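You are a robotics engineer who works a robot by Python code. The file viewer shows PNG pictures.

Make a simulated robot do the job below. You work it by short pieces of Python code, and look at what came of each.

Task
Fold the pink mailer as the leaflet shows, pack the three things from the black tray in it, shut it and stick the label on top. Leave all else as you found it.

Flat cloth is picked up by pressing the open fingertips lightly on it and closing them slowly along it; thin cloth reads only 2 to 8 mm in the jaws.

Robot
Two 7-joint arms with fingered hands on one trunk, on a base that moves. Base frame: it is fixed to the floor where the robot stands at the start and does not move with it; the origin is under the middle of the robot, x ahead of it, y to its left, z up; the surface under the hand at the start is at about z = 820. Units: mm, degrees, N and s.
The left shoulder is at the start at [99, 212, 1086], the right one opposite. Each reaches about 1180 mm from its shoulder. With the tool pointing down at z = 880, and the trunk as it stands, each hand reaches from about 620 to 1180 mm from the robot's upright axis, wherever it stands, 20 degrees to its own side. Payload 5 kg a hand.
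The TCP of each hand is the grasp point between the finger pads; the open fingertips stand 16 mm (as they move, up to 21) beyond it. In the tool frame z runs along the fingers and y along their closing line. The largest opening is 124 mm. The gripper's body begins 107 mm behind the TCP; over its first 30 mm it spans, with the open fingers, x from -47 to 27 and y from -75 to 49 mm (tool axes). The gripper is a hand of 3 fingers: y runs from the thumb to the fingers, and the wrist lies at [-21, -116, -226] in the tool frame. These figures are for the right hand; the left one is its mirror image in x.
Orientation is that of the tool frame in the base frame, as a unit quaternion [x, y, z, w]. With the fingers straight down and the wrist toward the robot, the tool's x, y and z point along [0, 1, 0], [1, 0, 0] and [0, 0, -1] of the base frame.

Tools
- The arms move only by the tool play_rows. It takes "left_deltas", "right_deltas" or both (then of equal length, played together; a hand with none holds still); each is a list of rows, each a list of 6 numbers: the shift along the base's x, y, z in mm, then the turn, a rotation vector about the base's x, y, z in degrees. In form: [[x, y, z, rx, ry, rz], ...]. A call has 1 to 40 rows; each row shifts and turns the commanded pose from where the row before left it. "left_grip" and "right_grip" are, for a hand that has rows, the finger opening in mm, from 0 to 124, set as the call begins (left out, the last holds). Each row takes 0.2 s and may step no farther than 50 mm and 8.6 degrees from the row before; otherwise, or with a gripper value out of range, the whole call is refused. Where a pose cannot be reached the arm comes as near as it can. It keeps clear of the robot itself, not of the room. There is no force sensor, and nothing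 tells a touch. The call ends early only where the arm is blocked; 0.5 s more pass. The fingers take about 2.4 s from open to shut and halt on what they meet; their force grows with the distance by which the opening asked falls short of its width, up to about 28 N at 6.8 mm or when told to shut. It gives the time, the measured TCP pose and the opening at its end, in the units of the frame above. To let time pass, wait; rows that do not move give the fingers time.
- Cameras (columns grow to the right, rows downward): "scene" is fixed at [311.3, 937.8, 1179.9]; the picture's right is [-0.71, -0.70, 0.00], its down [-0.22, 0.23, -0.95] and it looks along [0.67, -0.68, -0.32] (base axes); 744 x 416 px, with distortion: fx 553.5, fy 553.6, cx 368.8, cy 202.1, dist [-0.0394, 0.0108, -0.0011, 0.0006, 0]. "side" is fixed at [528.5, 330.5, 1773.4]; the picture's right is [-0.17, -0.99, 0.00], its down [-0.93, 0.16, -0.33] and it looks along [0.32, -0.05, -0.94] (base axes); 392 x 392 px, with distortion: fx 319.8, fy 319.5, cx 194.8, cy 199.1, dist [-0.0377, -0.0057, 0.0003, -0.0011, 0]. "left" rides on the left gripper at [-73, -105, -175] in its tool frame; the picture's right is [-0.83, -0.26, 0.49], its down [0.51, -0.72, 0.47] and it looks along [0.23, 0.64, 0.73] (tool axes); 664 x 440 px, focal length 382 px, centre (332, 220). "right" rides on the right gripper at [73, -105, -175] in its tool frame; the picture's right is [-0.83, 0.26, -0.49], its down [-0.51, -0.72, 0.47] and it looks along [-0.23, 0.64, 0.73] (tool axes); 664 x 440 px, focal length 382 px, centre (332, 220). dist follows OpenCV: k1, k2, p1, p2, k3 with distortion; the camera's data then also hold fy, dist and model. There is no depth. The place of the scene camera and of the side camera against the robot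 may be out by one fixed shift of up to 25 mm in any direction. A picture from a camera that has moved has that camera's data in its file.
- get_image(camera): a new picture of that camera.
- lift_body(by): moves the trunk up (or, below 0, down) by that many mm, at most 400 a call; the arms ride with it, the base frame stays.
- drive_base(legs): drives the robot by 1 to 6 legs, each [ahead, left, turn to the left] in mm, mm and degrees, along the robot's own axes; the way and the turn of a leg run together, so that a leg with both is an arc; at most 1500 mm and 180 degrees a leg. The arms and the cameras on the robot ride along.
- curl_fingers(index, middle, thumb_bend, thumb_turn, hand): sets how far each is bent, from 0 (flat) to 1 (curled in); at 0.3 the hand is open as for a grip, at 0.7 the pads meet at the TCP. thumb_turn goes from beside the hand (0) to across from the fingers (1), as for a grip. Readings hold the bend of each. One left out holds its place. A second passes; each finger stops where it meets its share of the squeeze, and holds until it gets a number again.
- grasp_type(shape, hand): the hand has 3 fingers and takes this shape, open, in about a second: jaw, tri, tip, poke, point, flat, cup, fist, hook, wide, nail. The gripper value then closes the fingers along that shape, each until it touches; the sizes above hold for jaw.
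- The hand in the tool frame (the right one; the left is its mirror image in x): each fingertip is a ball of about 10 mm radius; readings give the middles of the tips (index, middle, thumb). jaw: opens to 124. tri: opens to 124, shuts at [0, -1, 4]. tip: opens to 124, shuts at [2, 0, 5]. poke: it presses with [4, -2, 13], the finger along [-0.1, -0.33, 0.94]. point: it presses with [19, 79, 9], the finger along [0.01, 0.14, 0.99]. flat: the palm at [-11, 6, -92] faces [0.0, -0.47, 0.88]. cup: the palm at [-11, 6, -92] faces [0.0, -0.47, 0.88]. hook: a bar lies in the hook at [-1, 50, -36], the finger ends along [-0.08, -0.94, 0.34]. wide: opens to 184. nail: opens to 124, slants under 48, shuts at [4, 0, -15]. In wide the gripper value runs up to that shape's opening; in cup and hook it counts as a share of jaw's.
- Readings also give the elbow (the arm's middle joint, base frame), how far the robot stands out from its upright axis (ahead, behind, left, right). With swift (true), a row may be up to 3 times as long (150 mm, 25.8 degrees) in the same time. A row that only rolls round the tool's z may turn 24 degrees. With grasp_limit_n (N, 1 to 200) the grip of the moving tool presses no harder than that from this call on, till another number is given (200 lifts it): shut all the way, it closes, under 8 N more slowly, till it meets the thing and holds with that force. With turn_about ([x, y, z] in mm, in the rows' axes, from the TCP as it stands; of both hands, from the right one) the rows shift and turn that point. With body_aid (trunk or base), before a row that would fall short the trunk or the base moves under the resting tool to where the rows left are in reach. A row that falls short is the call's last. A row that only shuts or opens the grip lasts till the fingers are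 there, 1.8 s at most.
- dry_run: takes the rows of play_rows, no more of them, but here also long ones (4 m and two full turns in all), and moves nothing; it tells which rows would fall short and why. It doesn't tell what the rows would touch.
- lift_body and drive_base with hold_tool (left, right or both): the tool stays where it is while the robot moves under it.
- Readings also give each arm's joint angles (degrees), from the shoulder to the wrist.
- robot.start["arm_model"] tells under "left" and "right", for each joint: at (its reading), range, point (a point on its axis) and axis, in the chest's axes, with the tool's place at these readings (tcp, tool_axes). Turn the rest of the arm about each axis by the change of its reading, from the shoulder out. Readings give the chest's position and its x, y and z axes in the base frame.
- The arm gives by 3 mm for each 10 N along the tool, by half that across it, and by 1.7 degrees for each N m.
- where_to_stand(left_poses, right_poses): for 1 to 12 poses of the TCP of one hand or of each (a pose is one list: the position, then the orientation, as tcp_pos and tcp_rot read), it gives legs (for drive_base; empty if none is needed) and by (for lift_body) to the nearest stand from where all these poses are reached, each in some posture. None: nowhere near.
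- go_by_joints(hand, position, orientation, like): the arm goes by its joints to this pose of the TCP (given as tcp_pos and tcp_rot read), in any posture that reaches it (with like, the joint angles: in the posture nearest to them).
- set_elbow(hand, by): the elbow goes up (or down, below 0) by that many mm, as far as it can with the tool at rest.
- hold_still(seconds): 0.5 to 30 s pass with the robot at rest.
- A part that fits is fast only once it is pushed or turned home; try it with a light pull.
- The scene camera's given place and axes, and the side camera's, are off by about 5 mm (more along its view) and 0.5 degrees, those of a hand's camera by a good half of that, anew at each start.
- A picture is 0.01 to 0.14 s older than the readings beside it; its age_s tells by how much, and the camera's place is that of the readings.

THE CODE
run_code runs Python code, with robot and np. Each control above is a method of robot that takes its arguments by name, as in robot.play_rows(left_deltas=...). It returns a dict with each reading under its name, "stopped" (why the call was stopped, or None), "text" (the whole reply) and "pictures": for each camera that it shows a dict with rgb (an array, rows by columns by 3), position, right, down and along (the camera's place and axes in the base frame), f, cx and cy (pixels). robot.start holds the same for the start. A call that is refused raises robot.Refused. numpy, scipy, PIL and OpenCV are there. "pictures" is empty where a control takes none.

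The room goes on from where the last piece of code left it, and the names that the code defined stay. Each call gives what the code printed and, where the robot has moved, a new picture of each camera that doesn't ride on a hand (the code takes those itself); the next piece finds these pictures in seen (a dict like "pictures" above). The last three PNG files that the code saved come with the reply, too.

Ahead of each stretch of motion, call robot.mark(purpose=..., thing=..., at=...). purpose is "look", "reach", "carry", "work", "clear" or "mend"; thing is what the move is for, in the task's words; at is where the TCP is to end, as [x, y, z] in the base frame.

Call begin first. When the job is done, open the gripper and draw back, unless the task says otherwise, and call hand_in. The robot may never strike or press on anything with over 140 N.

Request:
begin()

```text
The code runs in /workdir/runs/start0.
time_s: 0.0
left_tcp_pos: [621.8, 359.6, 997.1]
left_tcp_rot: [0.707, 0.708, 0.0, 0.0]
left_grip_width: 123.9
left_shape: jaw
left_bend: [0.3, 0.3, 0.3, 0.97]
left_fingertips: [[-9.8, 71.0, 3.8], [15.9, 70.9, 5.6], [0.3, -72.4, 2.4]]
left_joint angles: [75.5, 50.3, -1.4, 129.1, 58.1, -114.9, 33.3]
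left_elbow: [322.1, 578.6, 870.6]
right_tcp_pos: [702.7, -124.4, 929.8]
right_tcp_rot: [0.707, 0.707, 0.0, -0.001]
right_grip_width: 123.5
right_shape: jaw
right_bend: [0.3, 0.3, 0.3, 0.97]
right_fingertips: [[8.2, 71.4, 4.2], [-15.8, 72.0, 5.0], [0.2, -71.1, 2.8]]
right_joint angles: [88.3, 30.3, -33.0, 123.8, 37.5, -115.2, 47.9]
right_elbow: [450.3, -436.1, 849.7]
trunk travel left (down, up): [-275.0, 288.0]
robot x, y, heading: [2.8, -0.7, 0.2]
stands out: [799.0, 297.0, 676.0, 528.0]
chest position: [82.8, 1.5, 1097.5]
chest axes: [[0.8074, 0.0, -0.59], [0.0, 1.0, 0.0], [0.59, 0.0, 0.8074]]
at 0 s; pictures: scene, side
```

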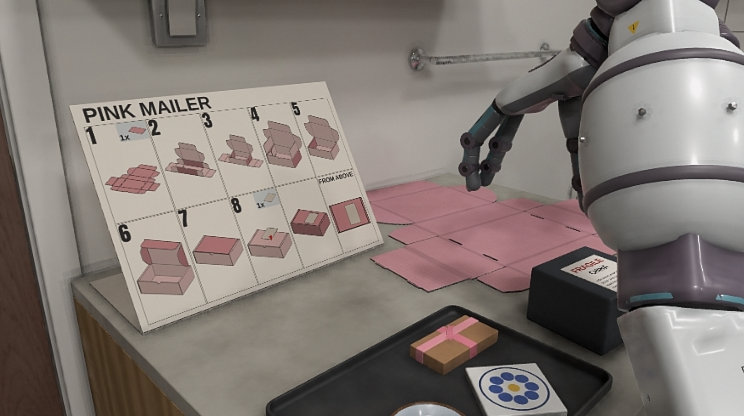

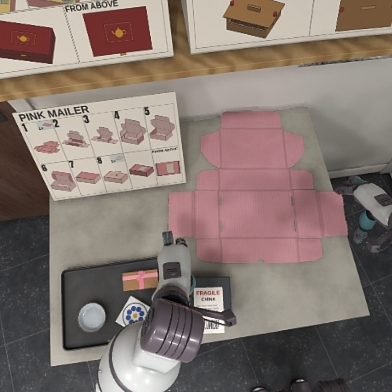

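```python
import numpy as np, cv2
from PIL import Image
print(robot.start.keys())
def save(name,rgb,s=1,crop=None):
    im=rgb
    if crop: im=im[crop[1]:crop[3],crop[0]:crop[2]]
    if s!=1: im=cv2.resize(im,None,fx=s,fy=s,interpolation=cv2.INTER_CUBIC)
    Image.fromarray(im).save(name)
P={}
for c in ['scene','side','left','right']:
    r=robot.get_image(camera=c)
    P[c]=r['pictures'][c]
    print(c,{k:v for k,v in P[c].items() if k!='rgb'})
save('leaf.png',P['scene']['rgb'],4,(60,70,400,340))
save('l.png',P['left']['rgb'],1.5)
save('r.png',P['right']['rgb'],1.5)
print(robot.start['arm_model'])
```

```text
dict_keys(['stopped', 'text', 'time_s', 'left_tcp_pos', 'left_tcp_rot', 'left_grip_width', 'left_shape', 'left_bend', 'left_fingertips', 'left_joint angles', 'left_elbow', 'right_tcp_pos', 'right_tcp_rot', 'right_grip_width', 'right_shape', 'right_bend', 'right_fingertips', 'right_joint angles', 'right_elbow', 'trunk travel left (down, up)', 'robot x, y, heading', 'stands out', 'chest position', 'chest axes', 'pictures', 'arm_model'])
scene {'position': array([ 311.3,  937.8, 1179.9]), 'right': array([-0.7118, -0.7024,  0.    ]), 'down': array([-0.222 ,  0.225 , -0.9487]), 'along': array([ 0.6664, -0.6753, -0.3161]), 'f': 553.5, 'cx': 368.8, 'cy': 202.1, 'fy': 553.6, 'dist': array([-0.0394,  0.0108, -0.0011,  0.0006,  0.    ]), 'model': 'radial', 'age_s': 0.031}
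side {'position': array([ 528.5,  330.5, 1773.4]), 'right': array([-0.1656, -0.9862,  0.    ]), 'down': array([-0.9314,  0.1564, -0.3286]), 'along': array([ 0.324 , -0.0544, -0.9445]), 'f': 319.8, 'cx': 194.8, 'cy': 199.1, 'fy': 319.5, 'dist': array([-0.0377, -0.0057,  0.0003, -0.0011,  0.    ]), 'model': 'radial', 'age_s': 0.05}
left {'position': array([ 516.9,  283.6, 1172.6]), 'right': array([-0.2608, -0.83  , -0.4929]), 'down': array([-0.7203,  0.5073, -0.4731]), 'along': array([ 0.6428,  0.2316, -0.7302]), 'f': 382.4, 'cx': 332.0, 'cy': 220.0, 'age_s': 0.033}
right {'position': array([ 599.2,  -50.8, 1104.9]), 'right': array([ 0.2616, -0.83  ,  0.4926]), 'down': array([-0.7226, -0.5068, -0.4702]), 'along': array([ 0.6399, -0.2329, -0.7323]), 'f': 382.4, 'cx': 332.0, 'cy': 220.0, 'age_s': 0.038}
{'left': {'at': [75.52, 50.34, -1.35, 129.14, 58.07, -114.88, 33.27], 'range': [[-66.0, 170.0], [-23.0, 147.0], [-147.0, 147.0], [2.0, 144.0], [-164.0, 164.0], [-115.0, 115.0], [-172.0, 172.0]], 'point': [[20.0, 127.9, 0.0], [20.0, 211.7, 0.0], [108.7, 322.2, -22.9], [325.2, 579.5, -41.7], [322.7, 530.3, 95.5], [267.9, 380.9, 350.1], [320.5, 380.8, 334.2]], 'axis': [[0.0, -1.0, 0.0], [0.25, 0.0, 0.9683], [-0.618, -0.7699, 0.1595], [0.7393, -0.638, -0.2152], [0.1826, 0.4976, -0.848], [-0.1591, -0.8362, -0.5249], [-0.957, 0.0, 0.29]], 'slides': [False, False, False, False, False, False, False], 'tcp': [494.4, 359.5, 236.3], 'tool_axes': [[0.0, 1.0, -0.0002], [0.8076, 0.0001, 0.5898], [0.5898, -0.0001, -0.8076]]}, 'right': {'at': [88.27, 30.3, -32.99, 123.8, 37.46, -115.17, 47.88], 'range': [[-66.0, 170.0], [-23.0, 147.0], [-147.0, 147.0], [2.0, 144.0], [-164.0, 164.0], [-115.0, 115.0], [-172.0, 172.0]], 'point': [[20.0, -128.0, 0.0], [20.0, -211.7, 0.0], [143.9, -284.1, -3.7],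 [443.6, -436.2, 17.3], [442.7, -347.0, 132.7], [373.4, -145.4, 344.2], [426.1, -145.5, 328.2]], 'axis': [[0.0, -1.0, 0.0], [-0.0302, 0.0, -0.9995], [0.863, -0.5046, -0.0261], [-0.4066, -0.7242, 0.557], [-0.2308, 0.6713, 0.7043], [0.215, -0.6708, 0.7098], [0.957, -0.0002, -0.29]], 'slides': [False, False, False, False, False, False, False], 'tcp': [600.0, -124.1, 230.3], 'tool_axes': [[0.0002, 1.0, 0.0], [0.8076, -0.0002, 0.5898], [0.5898, -0.0001, -0.8076]]}}
at 0 s; pictures: leaf.png, l.png, r.png
```

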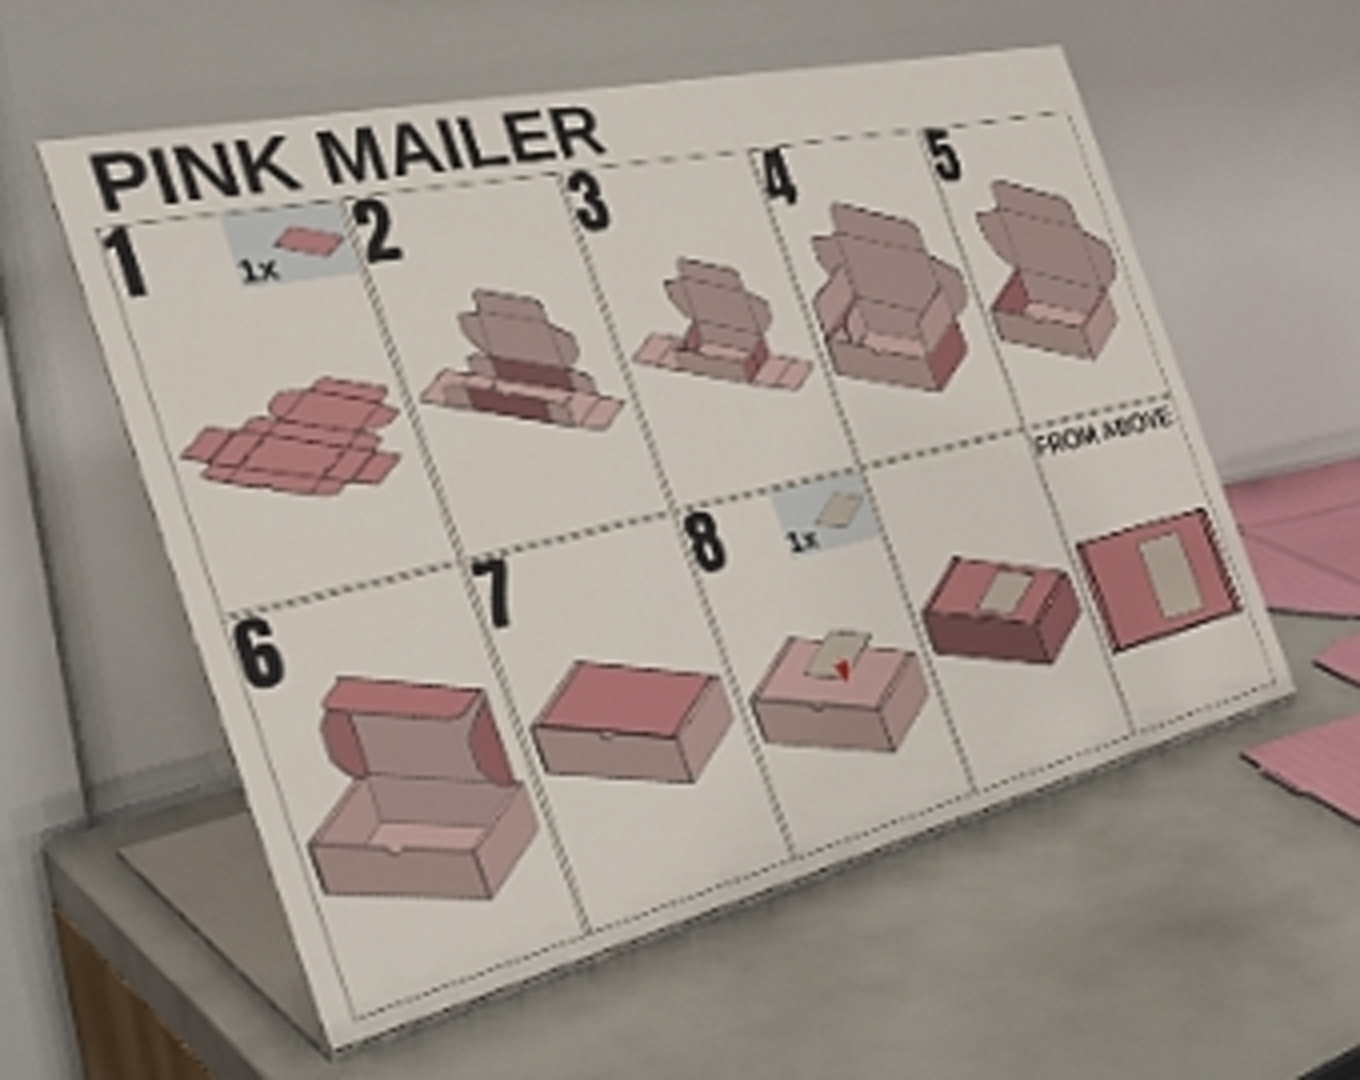

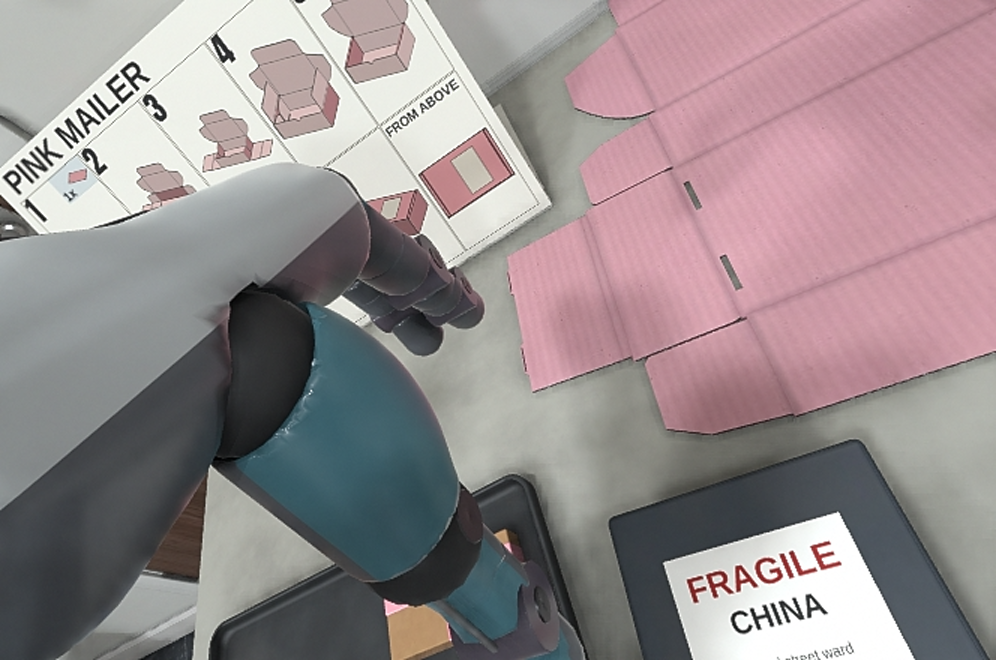

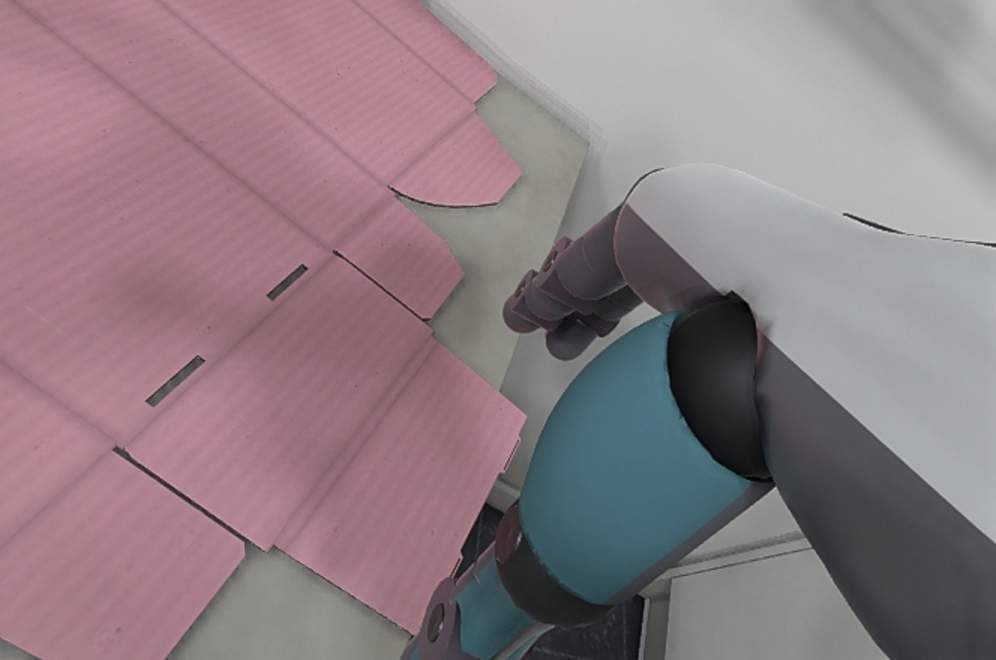

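```python
from scipy.spatial.transform import Rotation as Rot
def proj(p,X):
    X=np.asarray(X,float); d=X-p['position']
    x=d@p['right']; y=d@p['down']; z=d@p['along']
    x=x/z;y=y/z
    if 'dist' in p:
        k1,k2,p1,p2,k3=p['dist']; r2=x*x+y*y
        rad=1+k1*r2+k2*r2**2+k3*r2**3
        x,y=x*rad+2*p1*x*y+p2*(r2+2*x*x), y*rad+p1*(r2+2*y*y)+2*p2*x*y
        bad=(r2>1.5)|(z<=0)
    else: bad=z<=0
    u=p['f']*x+p['cx']; v=p.get('fy',p['f'])*y+p['cy']
    u=np.where(bad,-1e4,u)
    return np.stack([u,v],-1)
def ray(p,uv):
    u,v=uv
    if 'dist' in p:
        K=np.array([[p['f'],0,p['cx']],[0,p['fy'],p['cy']],[0,0,1]])
        x,y=cv2.undistortPoints(np.array([[[u,v]]],float),K,p['dist'])[0,0]
    else: x=(u-p['cx'])/p['f']; y=(v-p['cy'])/p['f']
    d=x*p['right']+y*p['down']+p['along']; return d/np.linalg.norm(d)
def onz(p,uv,z):
    d=ray(p,uv); return p['position']+d*(z-p['position'][2])/d[2]
def onplane(p,uv,p0,n):
    d=ray(p,uv); n=np.array(n,float); return p['position']+d*((np.array(p0)-p['position'])@n)/(d@n)
def tri(*obs):
    A=np.zeros((3,3));b=np.zeros(3)
    for p,uv in obs:
        d=ray(p,uv);M=np.eye(3)-np.outer(d,d);A+=M;b+=M@p['position']
    X=np.linalg.solve(A,b)
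    return X,[float(np.linalg.norm(proj(p,X)-uv)) for p,uv in obs]
def ortho(p,z,xr,yr,s=1.5,grid=50):
    xs=np.arange(xr[1],xr[0],-1/s); ys=np.arange(yr[1],yr[0],-1/s)
    Y,X=np.meshgrid(ys,xs)
    uv=proj(p,np.stack([X,Y,np.full_like(X,z)],-1)).astype(np.float32)
    im=cv2.remap(p['rgb'],uv[...,0],uv[...,1],cv2.INTER_CUBIC)
    im=np.ascontiguousarray(im)
    if grid:
        ov=im.copy()
        for x in range(int(np.ceil(xr[0]/grid)*grid),xr[1],grid):
            r=int(round((xr[1]-x)*s)); cv2.line(ov,(0,r),(im.shape[1],r),(0,255,255),1); cv2.putText(im,str(x),(2,r-2),0,0.4,(255,255,0),1);cv2.putText(ov,str(x),(2,r-2),0,0.4,(255,255,0),1)
        for y in range(int(np.ceil(yr[0]/grid)*grid),yr[1],grid):
            c=int(round((yr[1]-y)*s)); cv2.line(ov,(c,0),(c,im.shape[0]),(0,255,255),1); cv2.putText(im,str(y),(c+2,12),0,0.4,(255,255,0),1);cv2.putText(ov,str(y),(c+2,12),0,0.4,(255,255,0),1)
        im=cv2.addWeighted(im,0.75,ov,0.25,0)
    return im
P0=dict(P)
save('o_side.png',ortho(P['side'],820,(300,1250),(-250,850),1.2))
save('o_l.png',ortho(P['left'],822,(550,1200),(-250,450),1.7))
save('o_r.png',ortho(P['right'],822,(550,1200),(-250,450),1.7))
```

```text
at 0 s; pictures: o_side.png, o_l.png, o_r.png
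```

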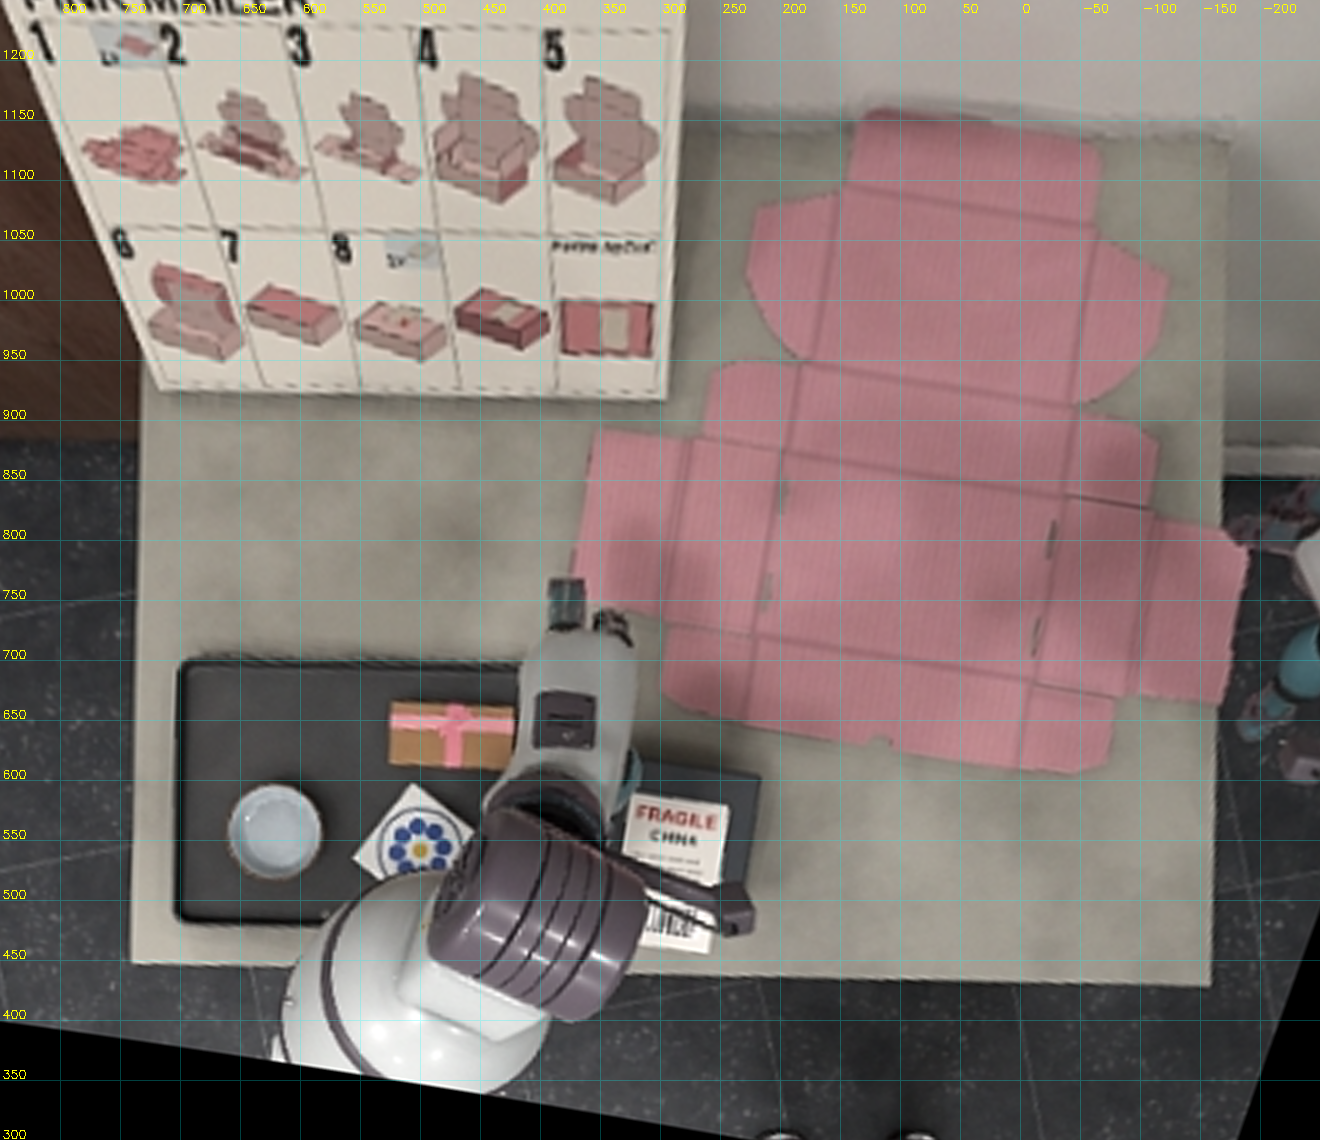

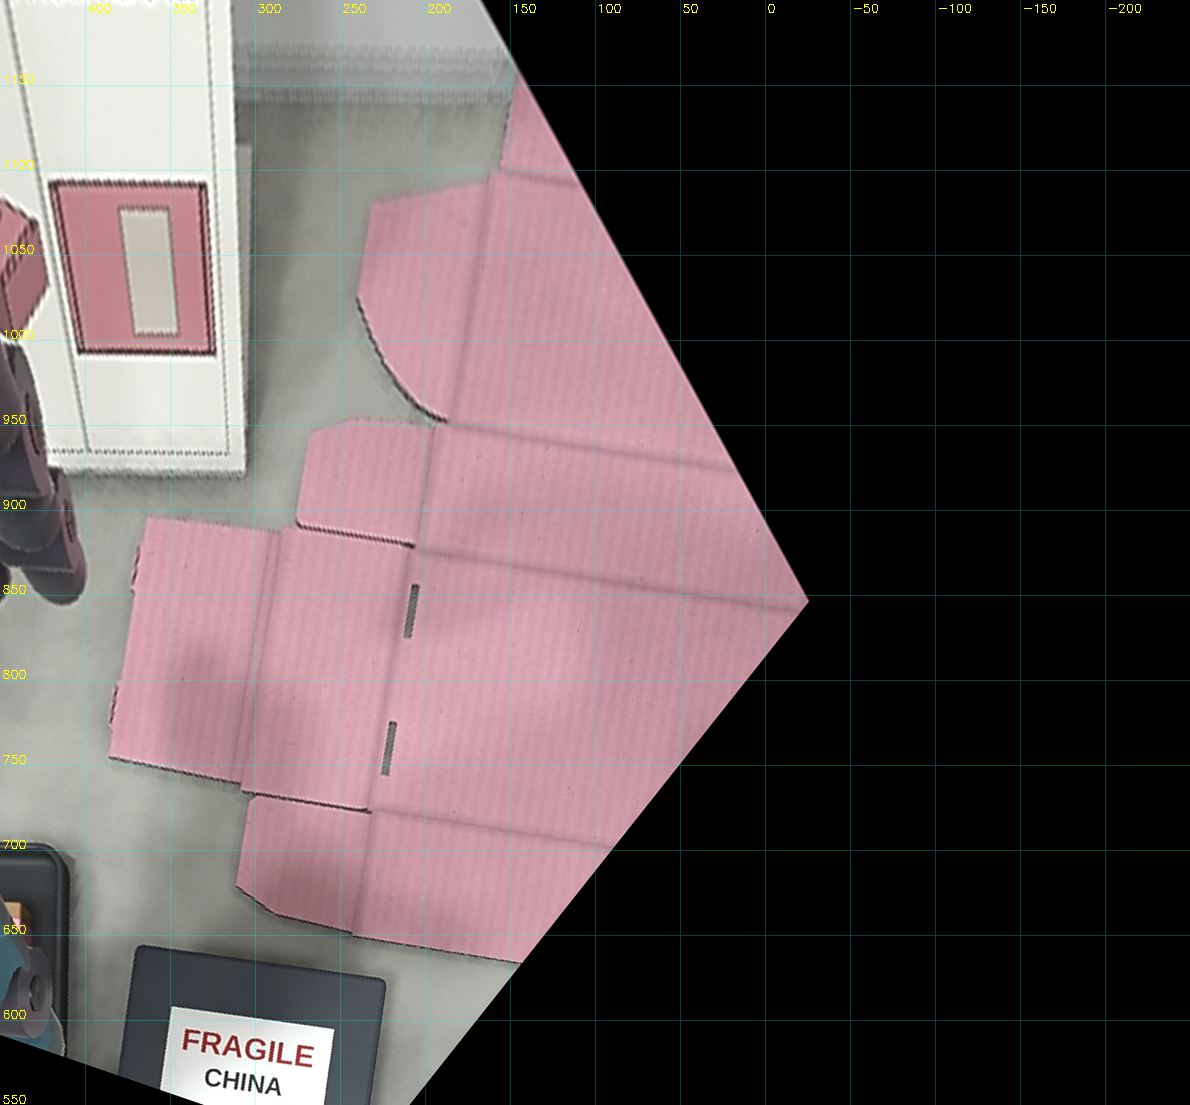

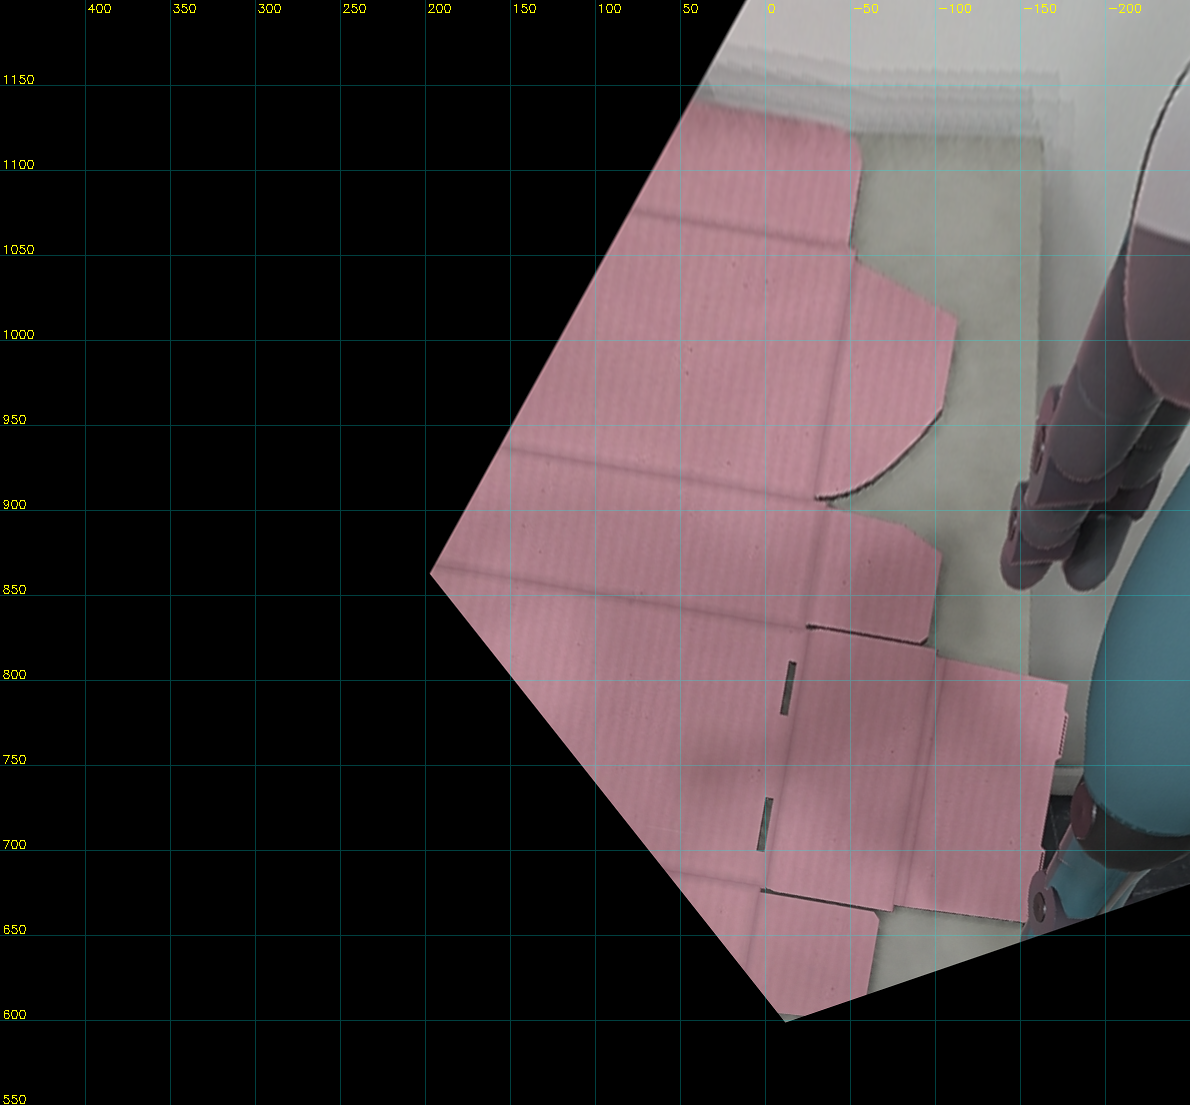

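```python
def avg(c,n=6):
    ps=[robot.get_image(camera=c)['pictures'][c] for i in range(n)]
    p=dict(ps[-1]); p['rgb']=np.mean([q['rgb'].astype(float) for q in ps],0).round().astype(np.uint8); return p
for c in ['scene','side','left','right']: P0[c]=avg(c,5)
save('a.png',P0['scene']['rgb'],5,(350,160,640,360))
save('b.png',P0['left']['rgb'],4,(320,0,664,310))
save('c.png',P0['right']['rgb'],3,(0,0,420,440))
```

```text
at 0 s; pictures: a.png, b.png, c.png
```

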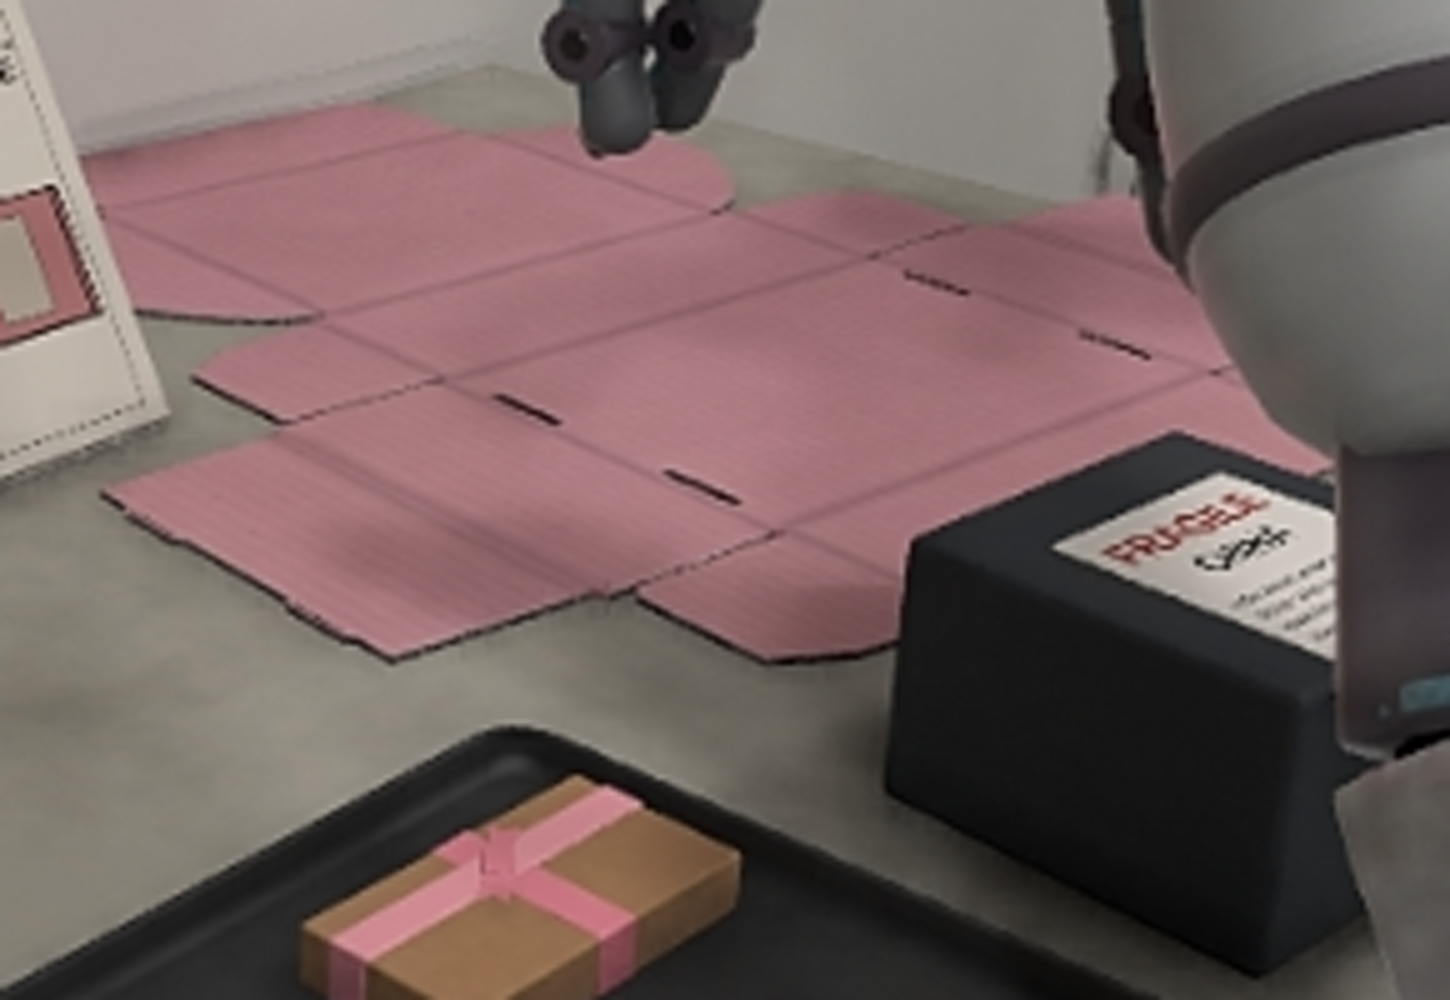

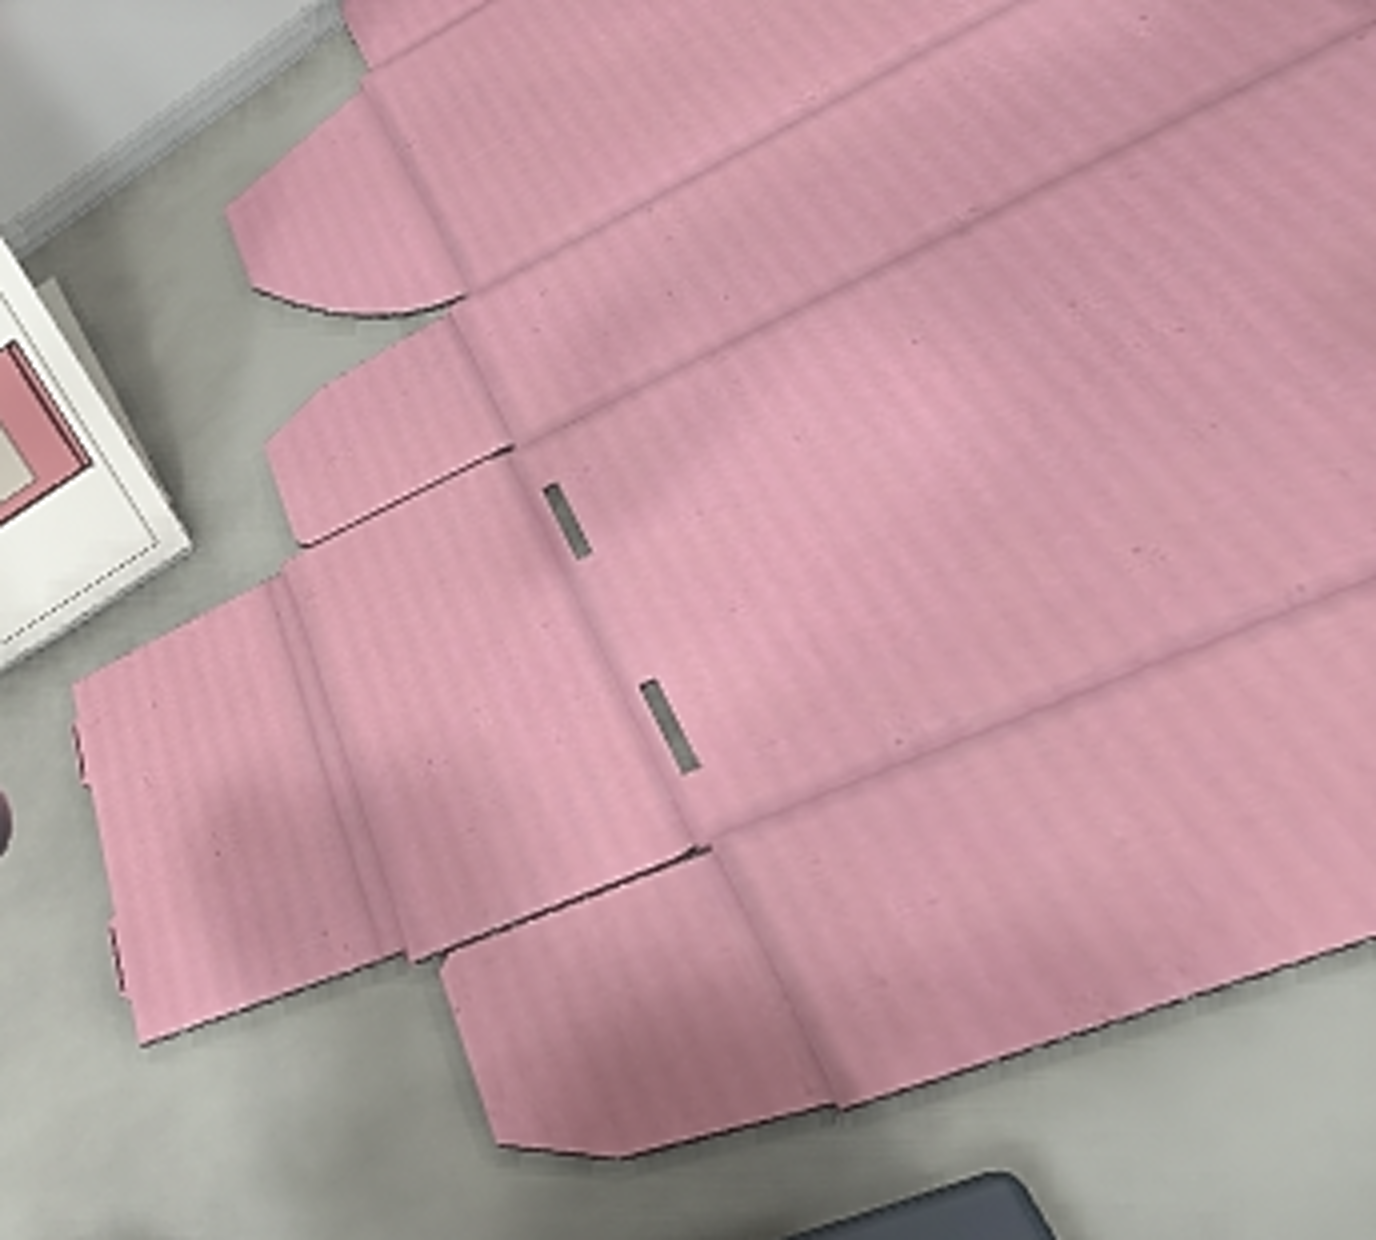

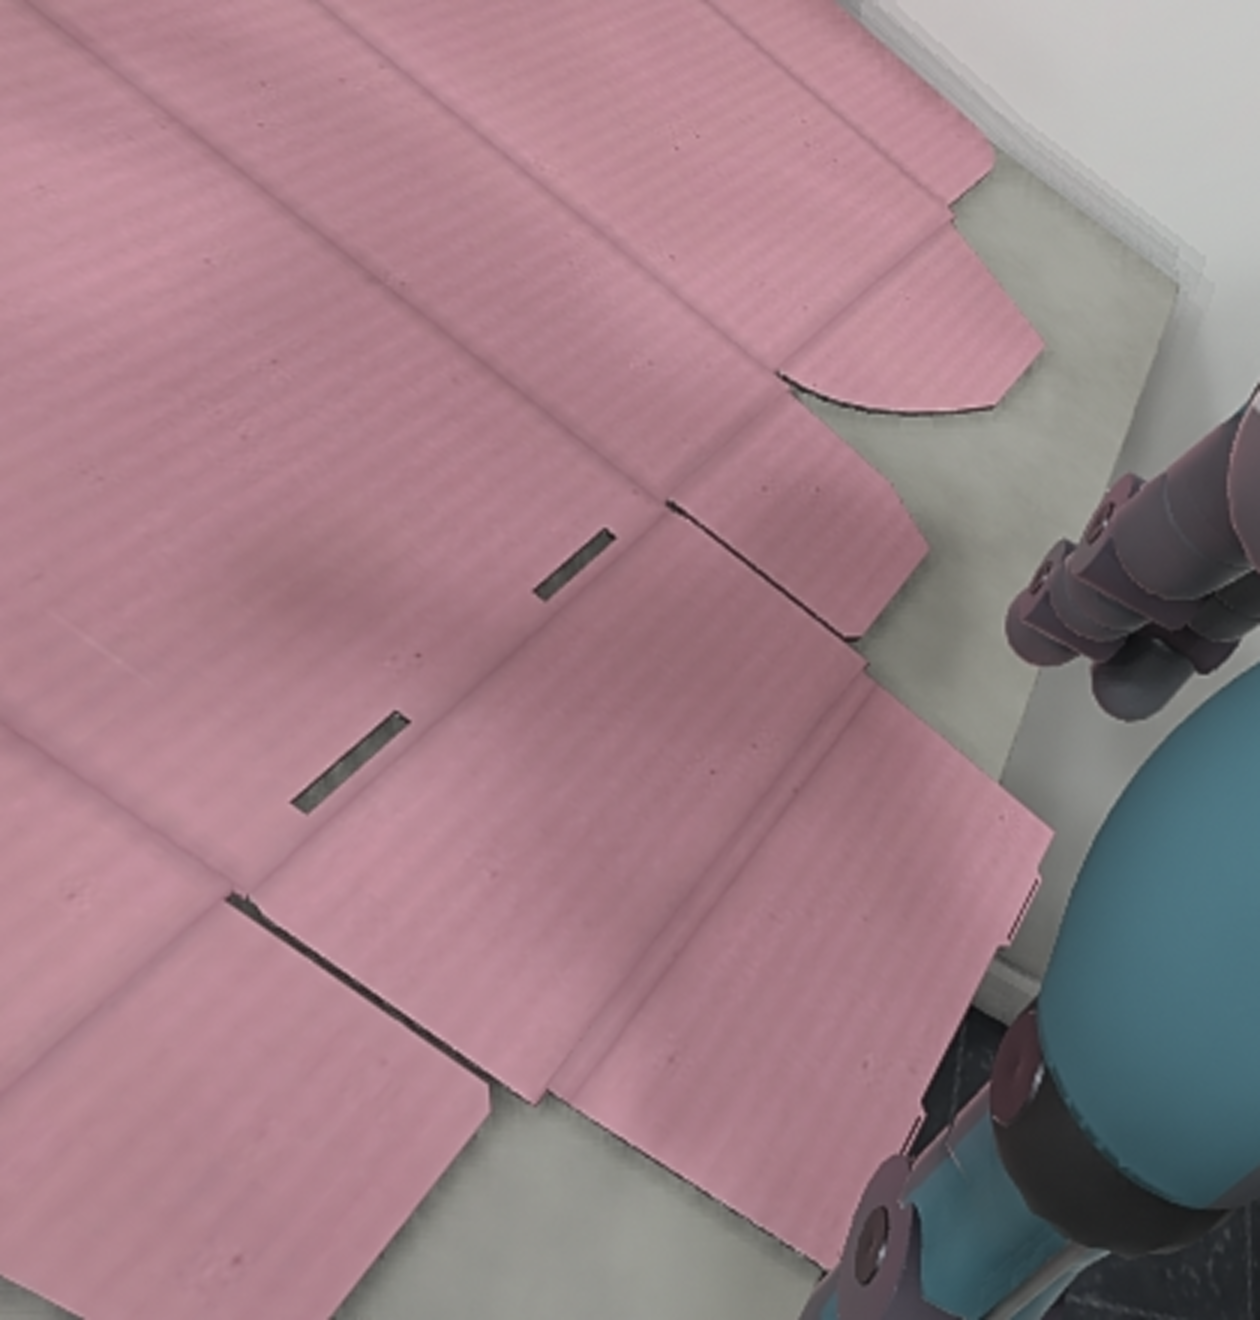

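```python
from scipy.optimize import least_squares
def z2o(xy,s,o): return np.array([(xy[0]+.5)/s-.5+o[0],(xy[1]+.5)/s-.5+o[1]])
L=lambda x,y:z2o((x,y),4,(320,0)); Rr=lambda x,y:z2o((x,y),3,(0,0)); S=lambda x,y:z2o((x,y),5,(350,160))
# feature: name, side sign, v sign
obs=[('left','slot',1,1,L(567,520)),('left','slot',1,-1,L(669,726)),('left','inn',1,1,L(74,685)),('left','inn',1,-1,L(141,1043)),
('left','out',1,-1,L(413,962)),('left','out',1,1,L(286,563)),('left','fw',1,1,L(840,1108)),('left','w1',1,1,L(226,211)),('left','w2',1,1,L(254,288)),('left','lh',1,1,L(466,296)),
('left','e1',1,-1,L(497,1143)),('left','e2',1,-1,L(620,1155)),('left','e1',1,1,L(266,442)),('left','e2',1,1,L(324,388)),('left','lt',1,1,L(370,70)),('left','cor',1,1,L(512,446)),('left','cor',1,-1,L(709,846)),
('right','slot',-1,1,Rr(574.5,565)),('right','slot',-1,-1,Rr(351,762)),('right','inn',-1,1,Rr(1054,833)),('right','out',-1,1,Rr(866,662)),('right','out',-1,-1,Rr(537,1105)),
('right','w1',-1,1,Rr(1045,346)),('right','w2',-1,1,Rr(996,405)),('right','lh',-1,1,Rr(779,373)),('right','e1',-1,1,Rr(929,547)),('right','e2',-1,1,Rr(888,483)),('right','lt',-1,1,Rr(948,205)),('right','cor',-1,1,Rr(668,502)),('right','cor',-1,-1,Rr(230,894)),
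('scene','slot',1,1,S(527,409)),('scene','slot',1,-1,S(702,486)),('scene','slot',-1,1,S(936,283)),('scene','slot',-1,-1,S(1115,345)),('scene','inn',1,1,S(101,493)),('scene','inn',1,-1,S(392,657)),('scene','e1',1,-1,S(765,660)),('scene','e1',1,1,S(192,376)),('scene','lh',1,1,S(323,315)),('scene','lh',-1,1,S(714,212)),('scene','cor',1,1,S(442,379)),('scene','cor',1,-1,S(779,532)),('scene','cor',-1,1,S(870,257)),('scene','cor',-1,-1,S(1212,373))]
def so(c,r): # from the side ortho picture back to pixels
    return proj(P0['side'],np.array([1250-r/1.2,850-c/1.2,820.]))
obs+=[('side','slot',1,1,so(783,497)),('side','slot',1,-1,so(767,592)),('side','slot',-1,1,so(1052,540)),('side','slot',-1,-1,so(1037,636)),('side','inn',1,1,so(596,428)),('side','inn',-1,-1,so(1221,705)),('side','w1',1,1,so(757,206)),('side','w1',-1,1,so(1171,275)),('side','e1',-1,1,so(1159,441)),('side','e1',-1,-1,so(1108,759))]
F0=dict(slot=(113,40),inn=(272,71),out=(194,77),fw=(116,-152),w1=(175,270),w2=(175,215),lh=(106,152),e1=(186,130),e2=(163,148),lt=(104,300),cor=(116,77))
names=list(F0); cams=['left','right','scene','side']
def adj(p,d):
    q=dict(p); Rm=Rot.from_rotvec(np.radians(d[3:])).as_matrix()
    q['position']=p['position']+d[:3]
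    for k in ['right','down','along']: q[k]=Rm@p[k]
    return q
def res(x):
    cx,cy,cz,th=x[:4]; th=np.radians(th); V=np.array([np.cos(th),np.sin(th),0]);U=np.array([-np.sin(th),np.cos(th),0])
    F=x[4:4+2*len(names)].reshape(-1,2); D=x[4+2*len(names):-3].reshape(4,6); sh=x[-3:]
    Q={c:adj(P0[c],D[i]+(np.r_[sh,0,0,0] if i>1 else 0)) for i,c in enumerate(cams)}
    r=[]
    for c,n,su,sv,uv in obs:
        f=F[names.index(n)]; X=np.array([cx,cy,cz])+U*su*f[0]+V*sv*f[1]
        r+=list((proj(Q[c],X)-uv)/0.5)
    r+=list((D[:2]/[2,2,2,.25,.25,.25]).ravel())+list((D[2:]/[4,4,4,.4,.4,.4]).ravel())+list(sh/12)+[(cz-822)/3]
    return np.array(r)
x0=np.r_[775,105,822,-9.5,np.array([F0[n] for n in names]).ravel(),np.zeros(27)]
s=least_squares(res,x0); np.set_printoptions(precision=2,suppress=True,linewidth=160)
print(s.x[:4],np.sqrt(np.mean(s.fun**2)))
for n,f in zip(names,s.x[4:26].reshape(-1,2)): print(n,f)
print(s.x[26:-3].reshape(4,6),s.x[-3:])
print(np.sqrt(np.diag(np.linalg.inv(s.jac.T@s.jac)))[:4])
fit0=s.x.copy()
```

```text
[776.77 103.61 822.67  -9.54] 0.5872668106772228
slot [112.65  40.66]
inn [274.13  70.64]
out [194.66  77.84]
fw [ 116.28 -151.64]
w1 [174.22 271.69]
w2 [174.29 218.29]
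lh [109.75 154.21]
e1 [188.   134.05]
e2 [162.98 146.18]
lt [103.64 304.97]
cor [116.92  78.44]
[[-2.89  0.04  0.54  0.14  0.09 -0.21]
 [ 2.77 -0.35 -0.98 -0.11 -0.21  0.1 ]
 [ 0.14  2.09  5.1  -0.27  0.09 -0.02]
 [ 0.35 -0.87 -4.5   0.1   0.29 -0.23]] [ 4.38 10.97  5.37]
[2.04 1.7  2.02 0.15]
at 0 s; pictures: none, as the robot has not moved
```

```python
AM=robot.start['arm_model']
def fk(h,q,chest=None):
    m=AM[h]; Rm=np.eye(3); t=np.zeros(3); pts=[]
    for i in range(7):
        a=np.array(m['axis'][i]);a=a/np.linalg.norm(a); p=np.array(m['point'][i]); pts.append(Rm@p+t)
        Ri=Rot.from_rotvec(a*np.radians(q[i]-m['at'][i])).as_matrix()
        t=t+Rm@(p-Ri@p); Rm=Rm@Ri
    pos=Rm@np.array(m['tcp'])+t; Rt=Rm@np.array(m['tool_axes']).T
    cp,cR=chest if chest else CH
    return cp+cR@pos, cR@Rt, np.array([cp+cR@p for p in pts])
ST=robot.start
def getch(r): return (np.array(r['chest position']),np.array(r['chest axes']).T)
CH=getch(ST)
for h in ['left','right']:
    p,Rm,pts=fk(h,ST[h+'_joint angles']); print(p,Rm.round(2).tolist(),pts[3],pts[5])
def ik(h,p,Rm,q0=None,chest=None,w=0.02):
    m=AM[h]; lo,hi=np.array(m['range']).T
    q0=np.clip(np.array(ST[h+'_joint angles']) if q0 is None else np.array(q0),lo+.01,hi-.01)
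    def f(q):
        a,b,_=fk(h,q,chest); return np.r_[a-p,np.degrees(Rot.from_matrix(b@Rm.T).as_rotvec())*5,(q-q0)*w]
    s=least_squares(f,q0,bounds=(lo,hi)); return s.x,np.linalg.norm(s.fun[:6]),fk(h,s.x,chest)[2]
R0=np.array([[0,1,0],[1,0,0],[0,0,-1.]]).T
def rot(ax,deg):
    ax=np.array(ax,float); return Rot.from_rotvec(ax/np.linalg.norm(ax)*np.radians(deg)).as_matrix()
BOX=dict(c=np.array([776.8,103.6,820.7]),th=-9.54)
def BR(): return rot([0,0,1],BOX['th'])
def B(v,u,z): return BOX['c']+BR()@np.array([v,u,z],float)   # v: away from robot, u: left, z: over the table
def Binv(X): return (np.asarray(X)-BOX['c'])@BR()
def TR(yaw=0,pitch=0,roll=0,box=True):
    # yaw about z (left +), pitch: fingers lean ahead (+), roll: fingers lean to the hand's left (+)
    return (BR() if box else np.eye(3))@rot([0,0,1],yaw)@rot([1,0,0],roll)@rot([0,1,0],-pitch)@R0
for h,p,Rm in [('left',B(0,60,15),TR(-60,10)),('left',B(0,60,15),TR(-90,10)),('right',B(-150,-40,15),TR(0,10)),('right',B(-150,-40,15),TR(30,10)),('right',B(200,-180,15),TR(90,10)),('right',B(0,-120,75),TR(90,0)),('left',B(0,120,75),TR(-90,0)),('left',B(0,275,10),TR(-90,10))]:
    for dz in [0,150]:
        q,e,pts=ik(h,p,Rm,chest=(CH[0]+[0,0,dz],CH[1])); print(h,p,dz,q.round(0),round(e,1),pts[3].round(0))
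import inspect
print([a for a in dir(robot) if not a.startswith('_')])
```

```text
[621.46 360.63 995.91] [[0.0, 1.0, -0.0], [1.0, -0.0, -0.0], [-0.0, -0.0, -1.0]] [320.87 580.77 871.67] [ 506.19  382.26 1221.65]
[ 702.99 -122.55  929.6 ] [[0.0, 1.0, -0.0], [1.0, -0.0, -0.0], [-0.0, -0.0, -1.0]] [ 451.29 -434.7   849.92] [ 587.32 -143.85 1155.31]
left [786.74 162.77 835.7 ] 0 [ 77.  26. -13.  97.  72. -94. -36.] 0.0 [408. 415. 779.]
left [786.74 162.77 835.7 ] 150 [ 67.  26. -15.  92.  69. -84. -47.] 0.0 [351. 411. 879.]
left [786.74 162.77 835.7 ] 0 [  84.   20.  -13.   82.   80. -112.  -62.] 0.0 [458. 368. 808.]
left [786.74 162.77 835.7 ] 150 [  76.   20.  -16.   77.   76. -104.  -74.] 0.0 [413. 370. 909.]
right [622.25  89.01 835.7 ] 0 [ 110.   20.  -82.  126.   32. -115.   99.] 0.0 [ 545. -336.  963.]
right [622.25  89.01 835.7 ] 150 [  73.   16.  -66.  121.   -5. -109.   73.] 0.0 [ 394. -311.  871.]
right [622.25  89.01 835.7 ] 0 [  82.   19.  -53.  131.   21. -102.   48.] 0.0 [ 444. -342.  779.]
right [622.25  89.01 835.7 ] 150 [ 70.  24. -59. 125.   9. -85.  49.] 0.0 [ 363. -377.  872.]
right [ 944.2  -107.06  835.7 ] 0 [ 97.  13. -19.  57.  69. -94. -61.] 0.0 [ 525. -309.  889.]
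right [ 944.2  -107.06  835.7 ] 150 [ 91.  12. -20.  50.  68. -86. -71.] 0.0 [ 501. -298.  989.]
right [756.91 -14.74 895.7 ] 0 [  90.   17.  -28.   97.   70. -102.  -28.] 0.0 [ 488. -337.  836.]
right [756.91 -14.74 895.7 ] 150 [ 79.  20. -33.  95.  66. -91. -36.] 0.0 [ 433. -359.  925.]
left [796.69 221.94 895.7 ] 0 [  93.   27.  -20.   81.   82. -115.  -60.] 0.0 [478. 417. 875.]
left [796.69 221.94 895.7 ] 150 [  81.   25.  -19.   79.   74. -109.  -71.] 0.0 [434. 407. 952.]
left [822.38 374.8  830.7 ] 0 [  92.   34.  -17.   60.   87. -115.  -82.] 0.0 [453. 471. 889.]
left [822.38 374.8  830.7 ] 150 [  84.   28.  -10.   54.   75. -111.  -95.] 0.0 [438. 435. 979.]
['Refused', 'start']
at 0 s; pictures: none, as the robot has not moved
```

```python
D=fit0[26:-3].reshape(4,6); sh=fit0[-3:]
FIX={'scene':D[2]+np.r_[sh,0,0,0],'side':D[3]+np.r_[sh,0,0,0]}
def cal(c,p): return adj(p,FIX[c]) if c in FIX else p
sc=cal('scene',P0['scene']); sd=cal('side',P0['side'])
g=(255*(P0['scene']['rgb']/255.)**0.6).astype(np.uint8)
save('a.png',g,2)
save('b.png',P0['side']['rgb'],3.4)
for uv in [(416,58),(547,49),(330,22),(420,10)]: print(uv,onplane(sc,uv,[1165,0,0],[1,0,0]))
for z in [1200,1250,1300,1400]: print(z,onz(sd,(195,88),z),onz(sd,(195,58),z))
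```

```text
(416, 58) [1165.    -66.59 1105.85]
(547, 49) [1165.   -698.12 1107.32]
(330, 22) [1165.    197.69 1185.6 ]
(420, 10) [1165.    -75.81 1211.78]
1200 [ 977.55  264.14 1200.  ] [1058.62  250.11 1200.  ]
1250 [ 938.87  270.8  1250.  ] [1012.87  257.99 1250.  ]
1300 [ 900.18  277.45 1300.  ] [ 967.13  265.86 1300.  ]
1400 [ 822.81  290.77 1400.  ] [ 875.64  281.62 1400.  ]
at 0 s; pictures: a.png, b.png
```

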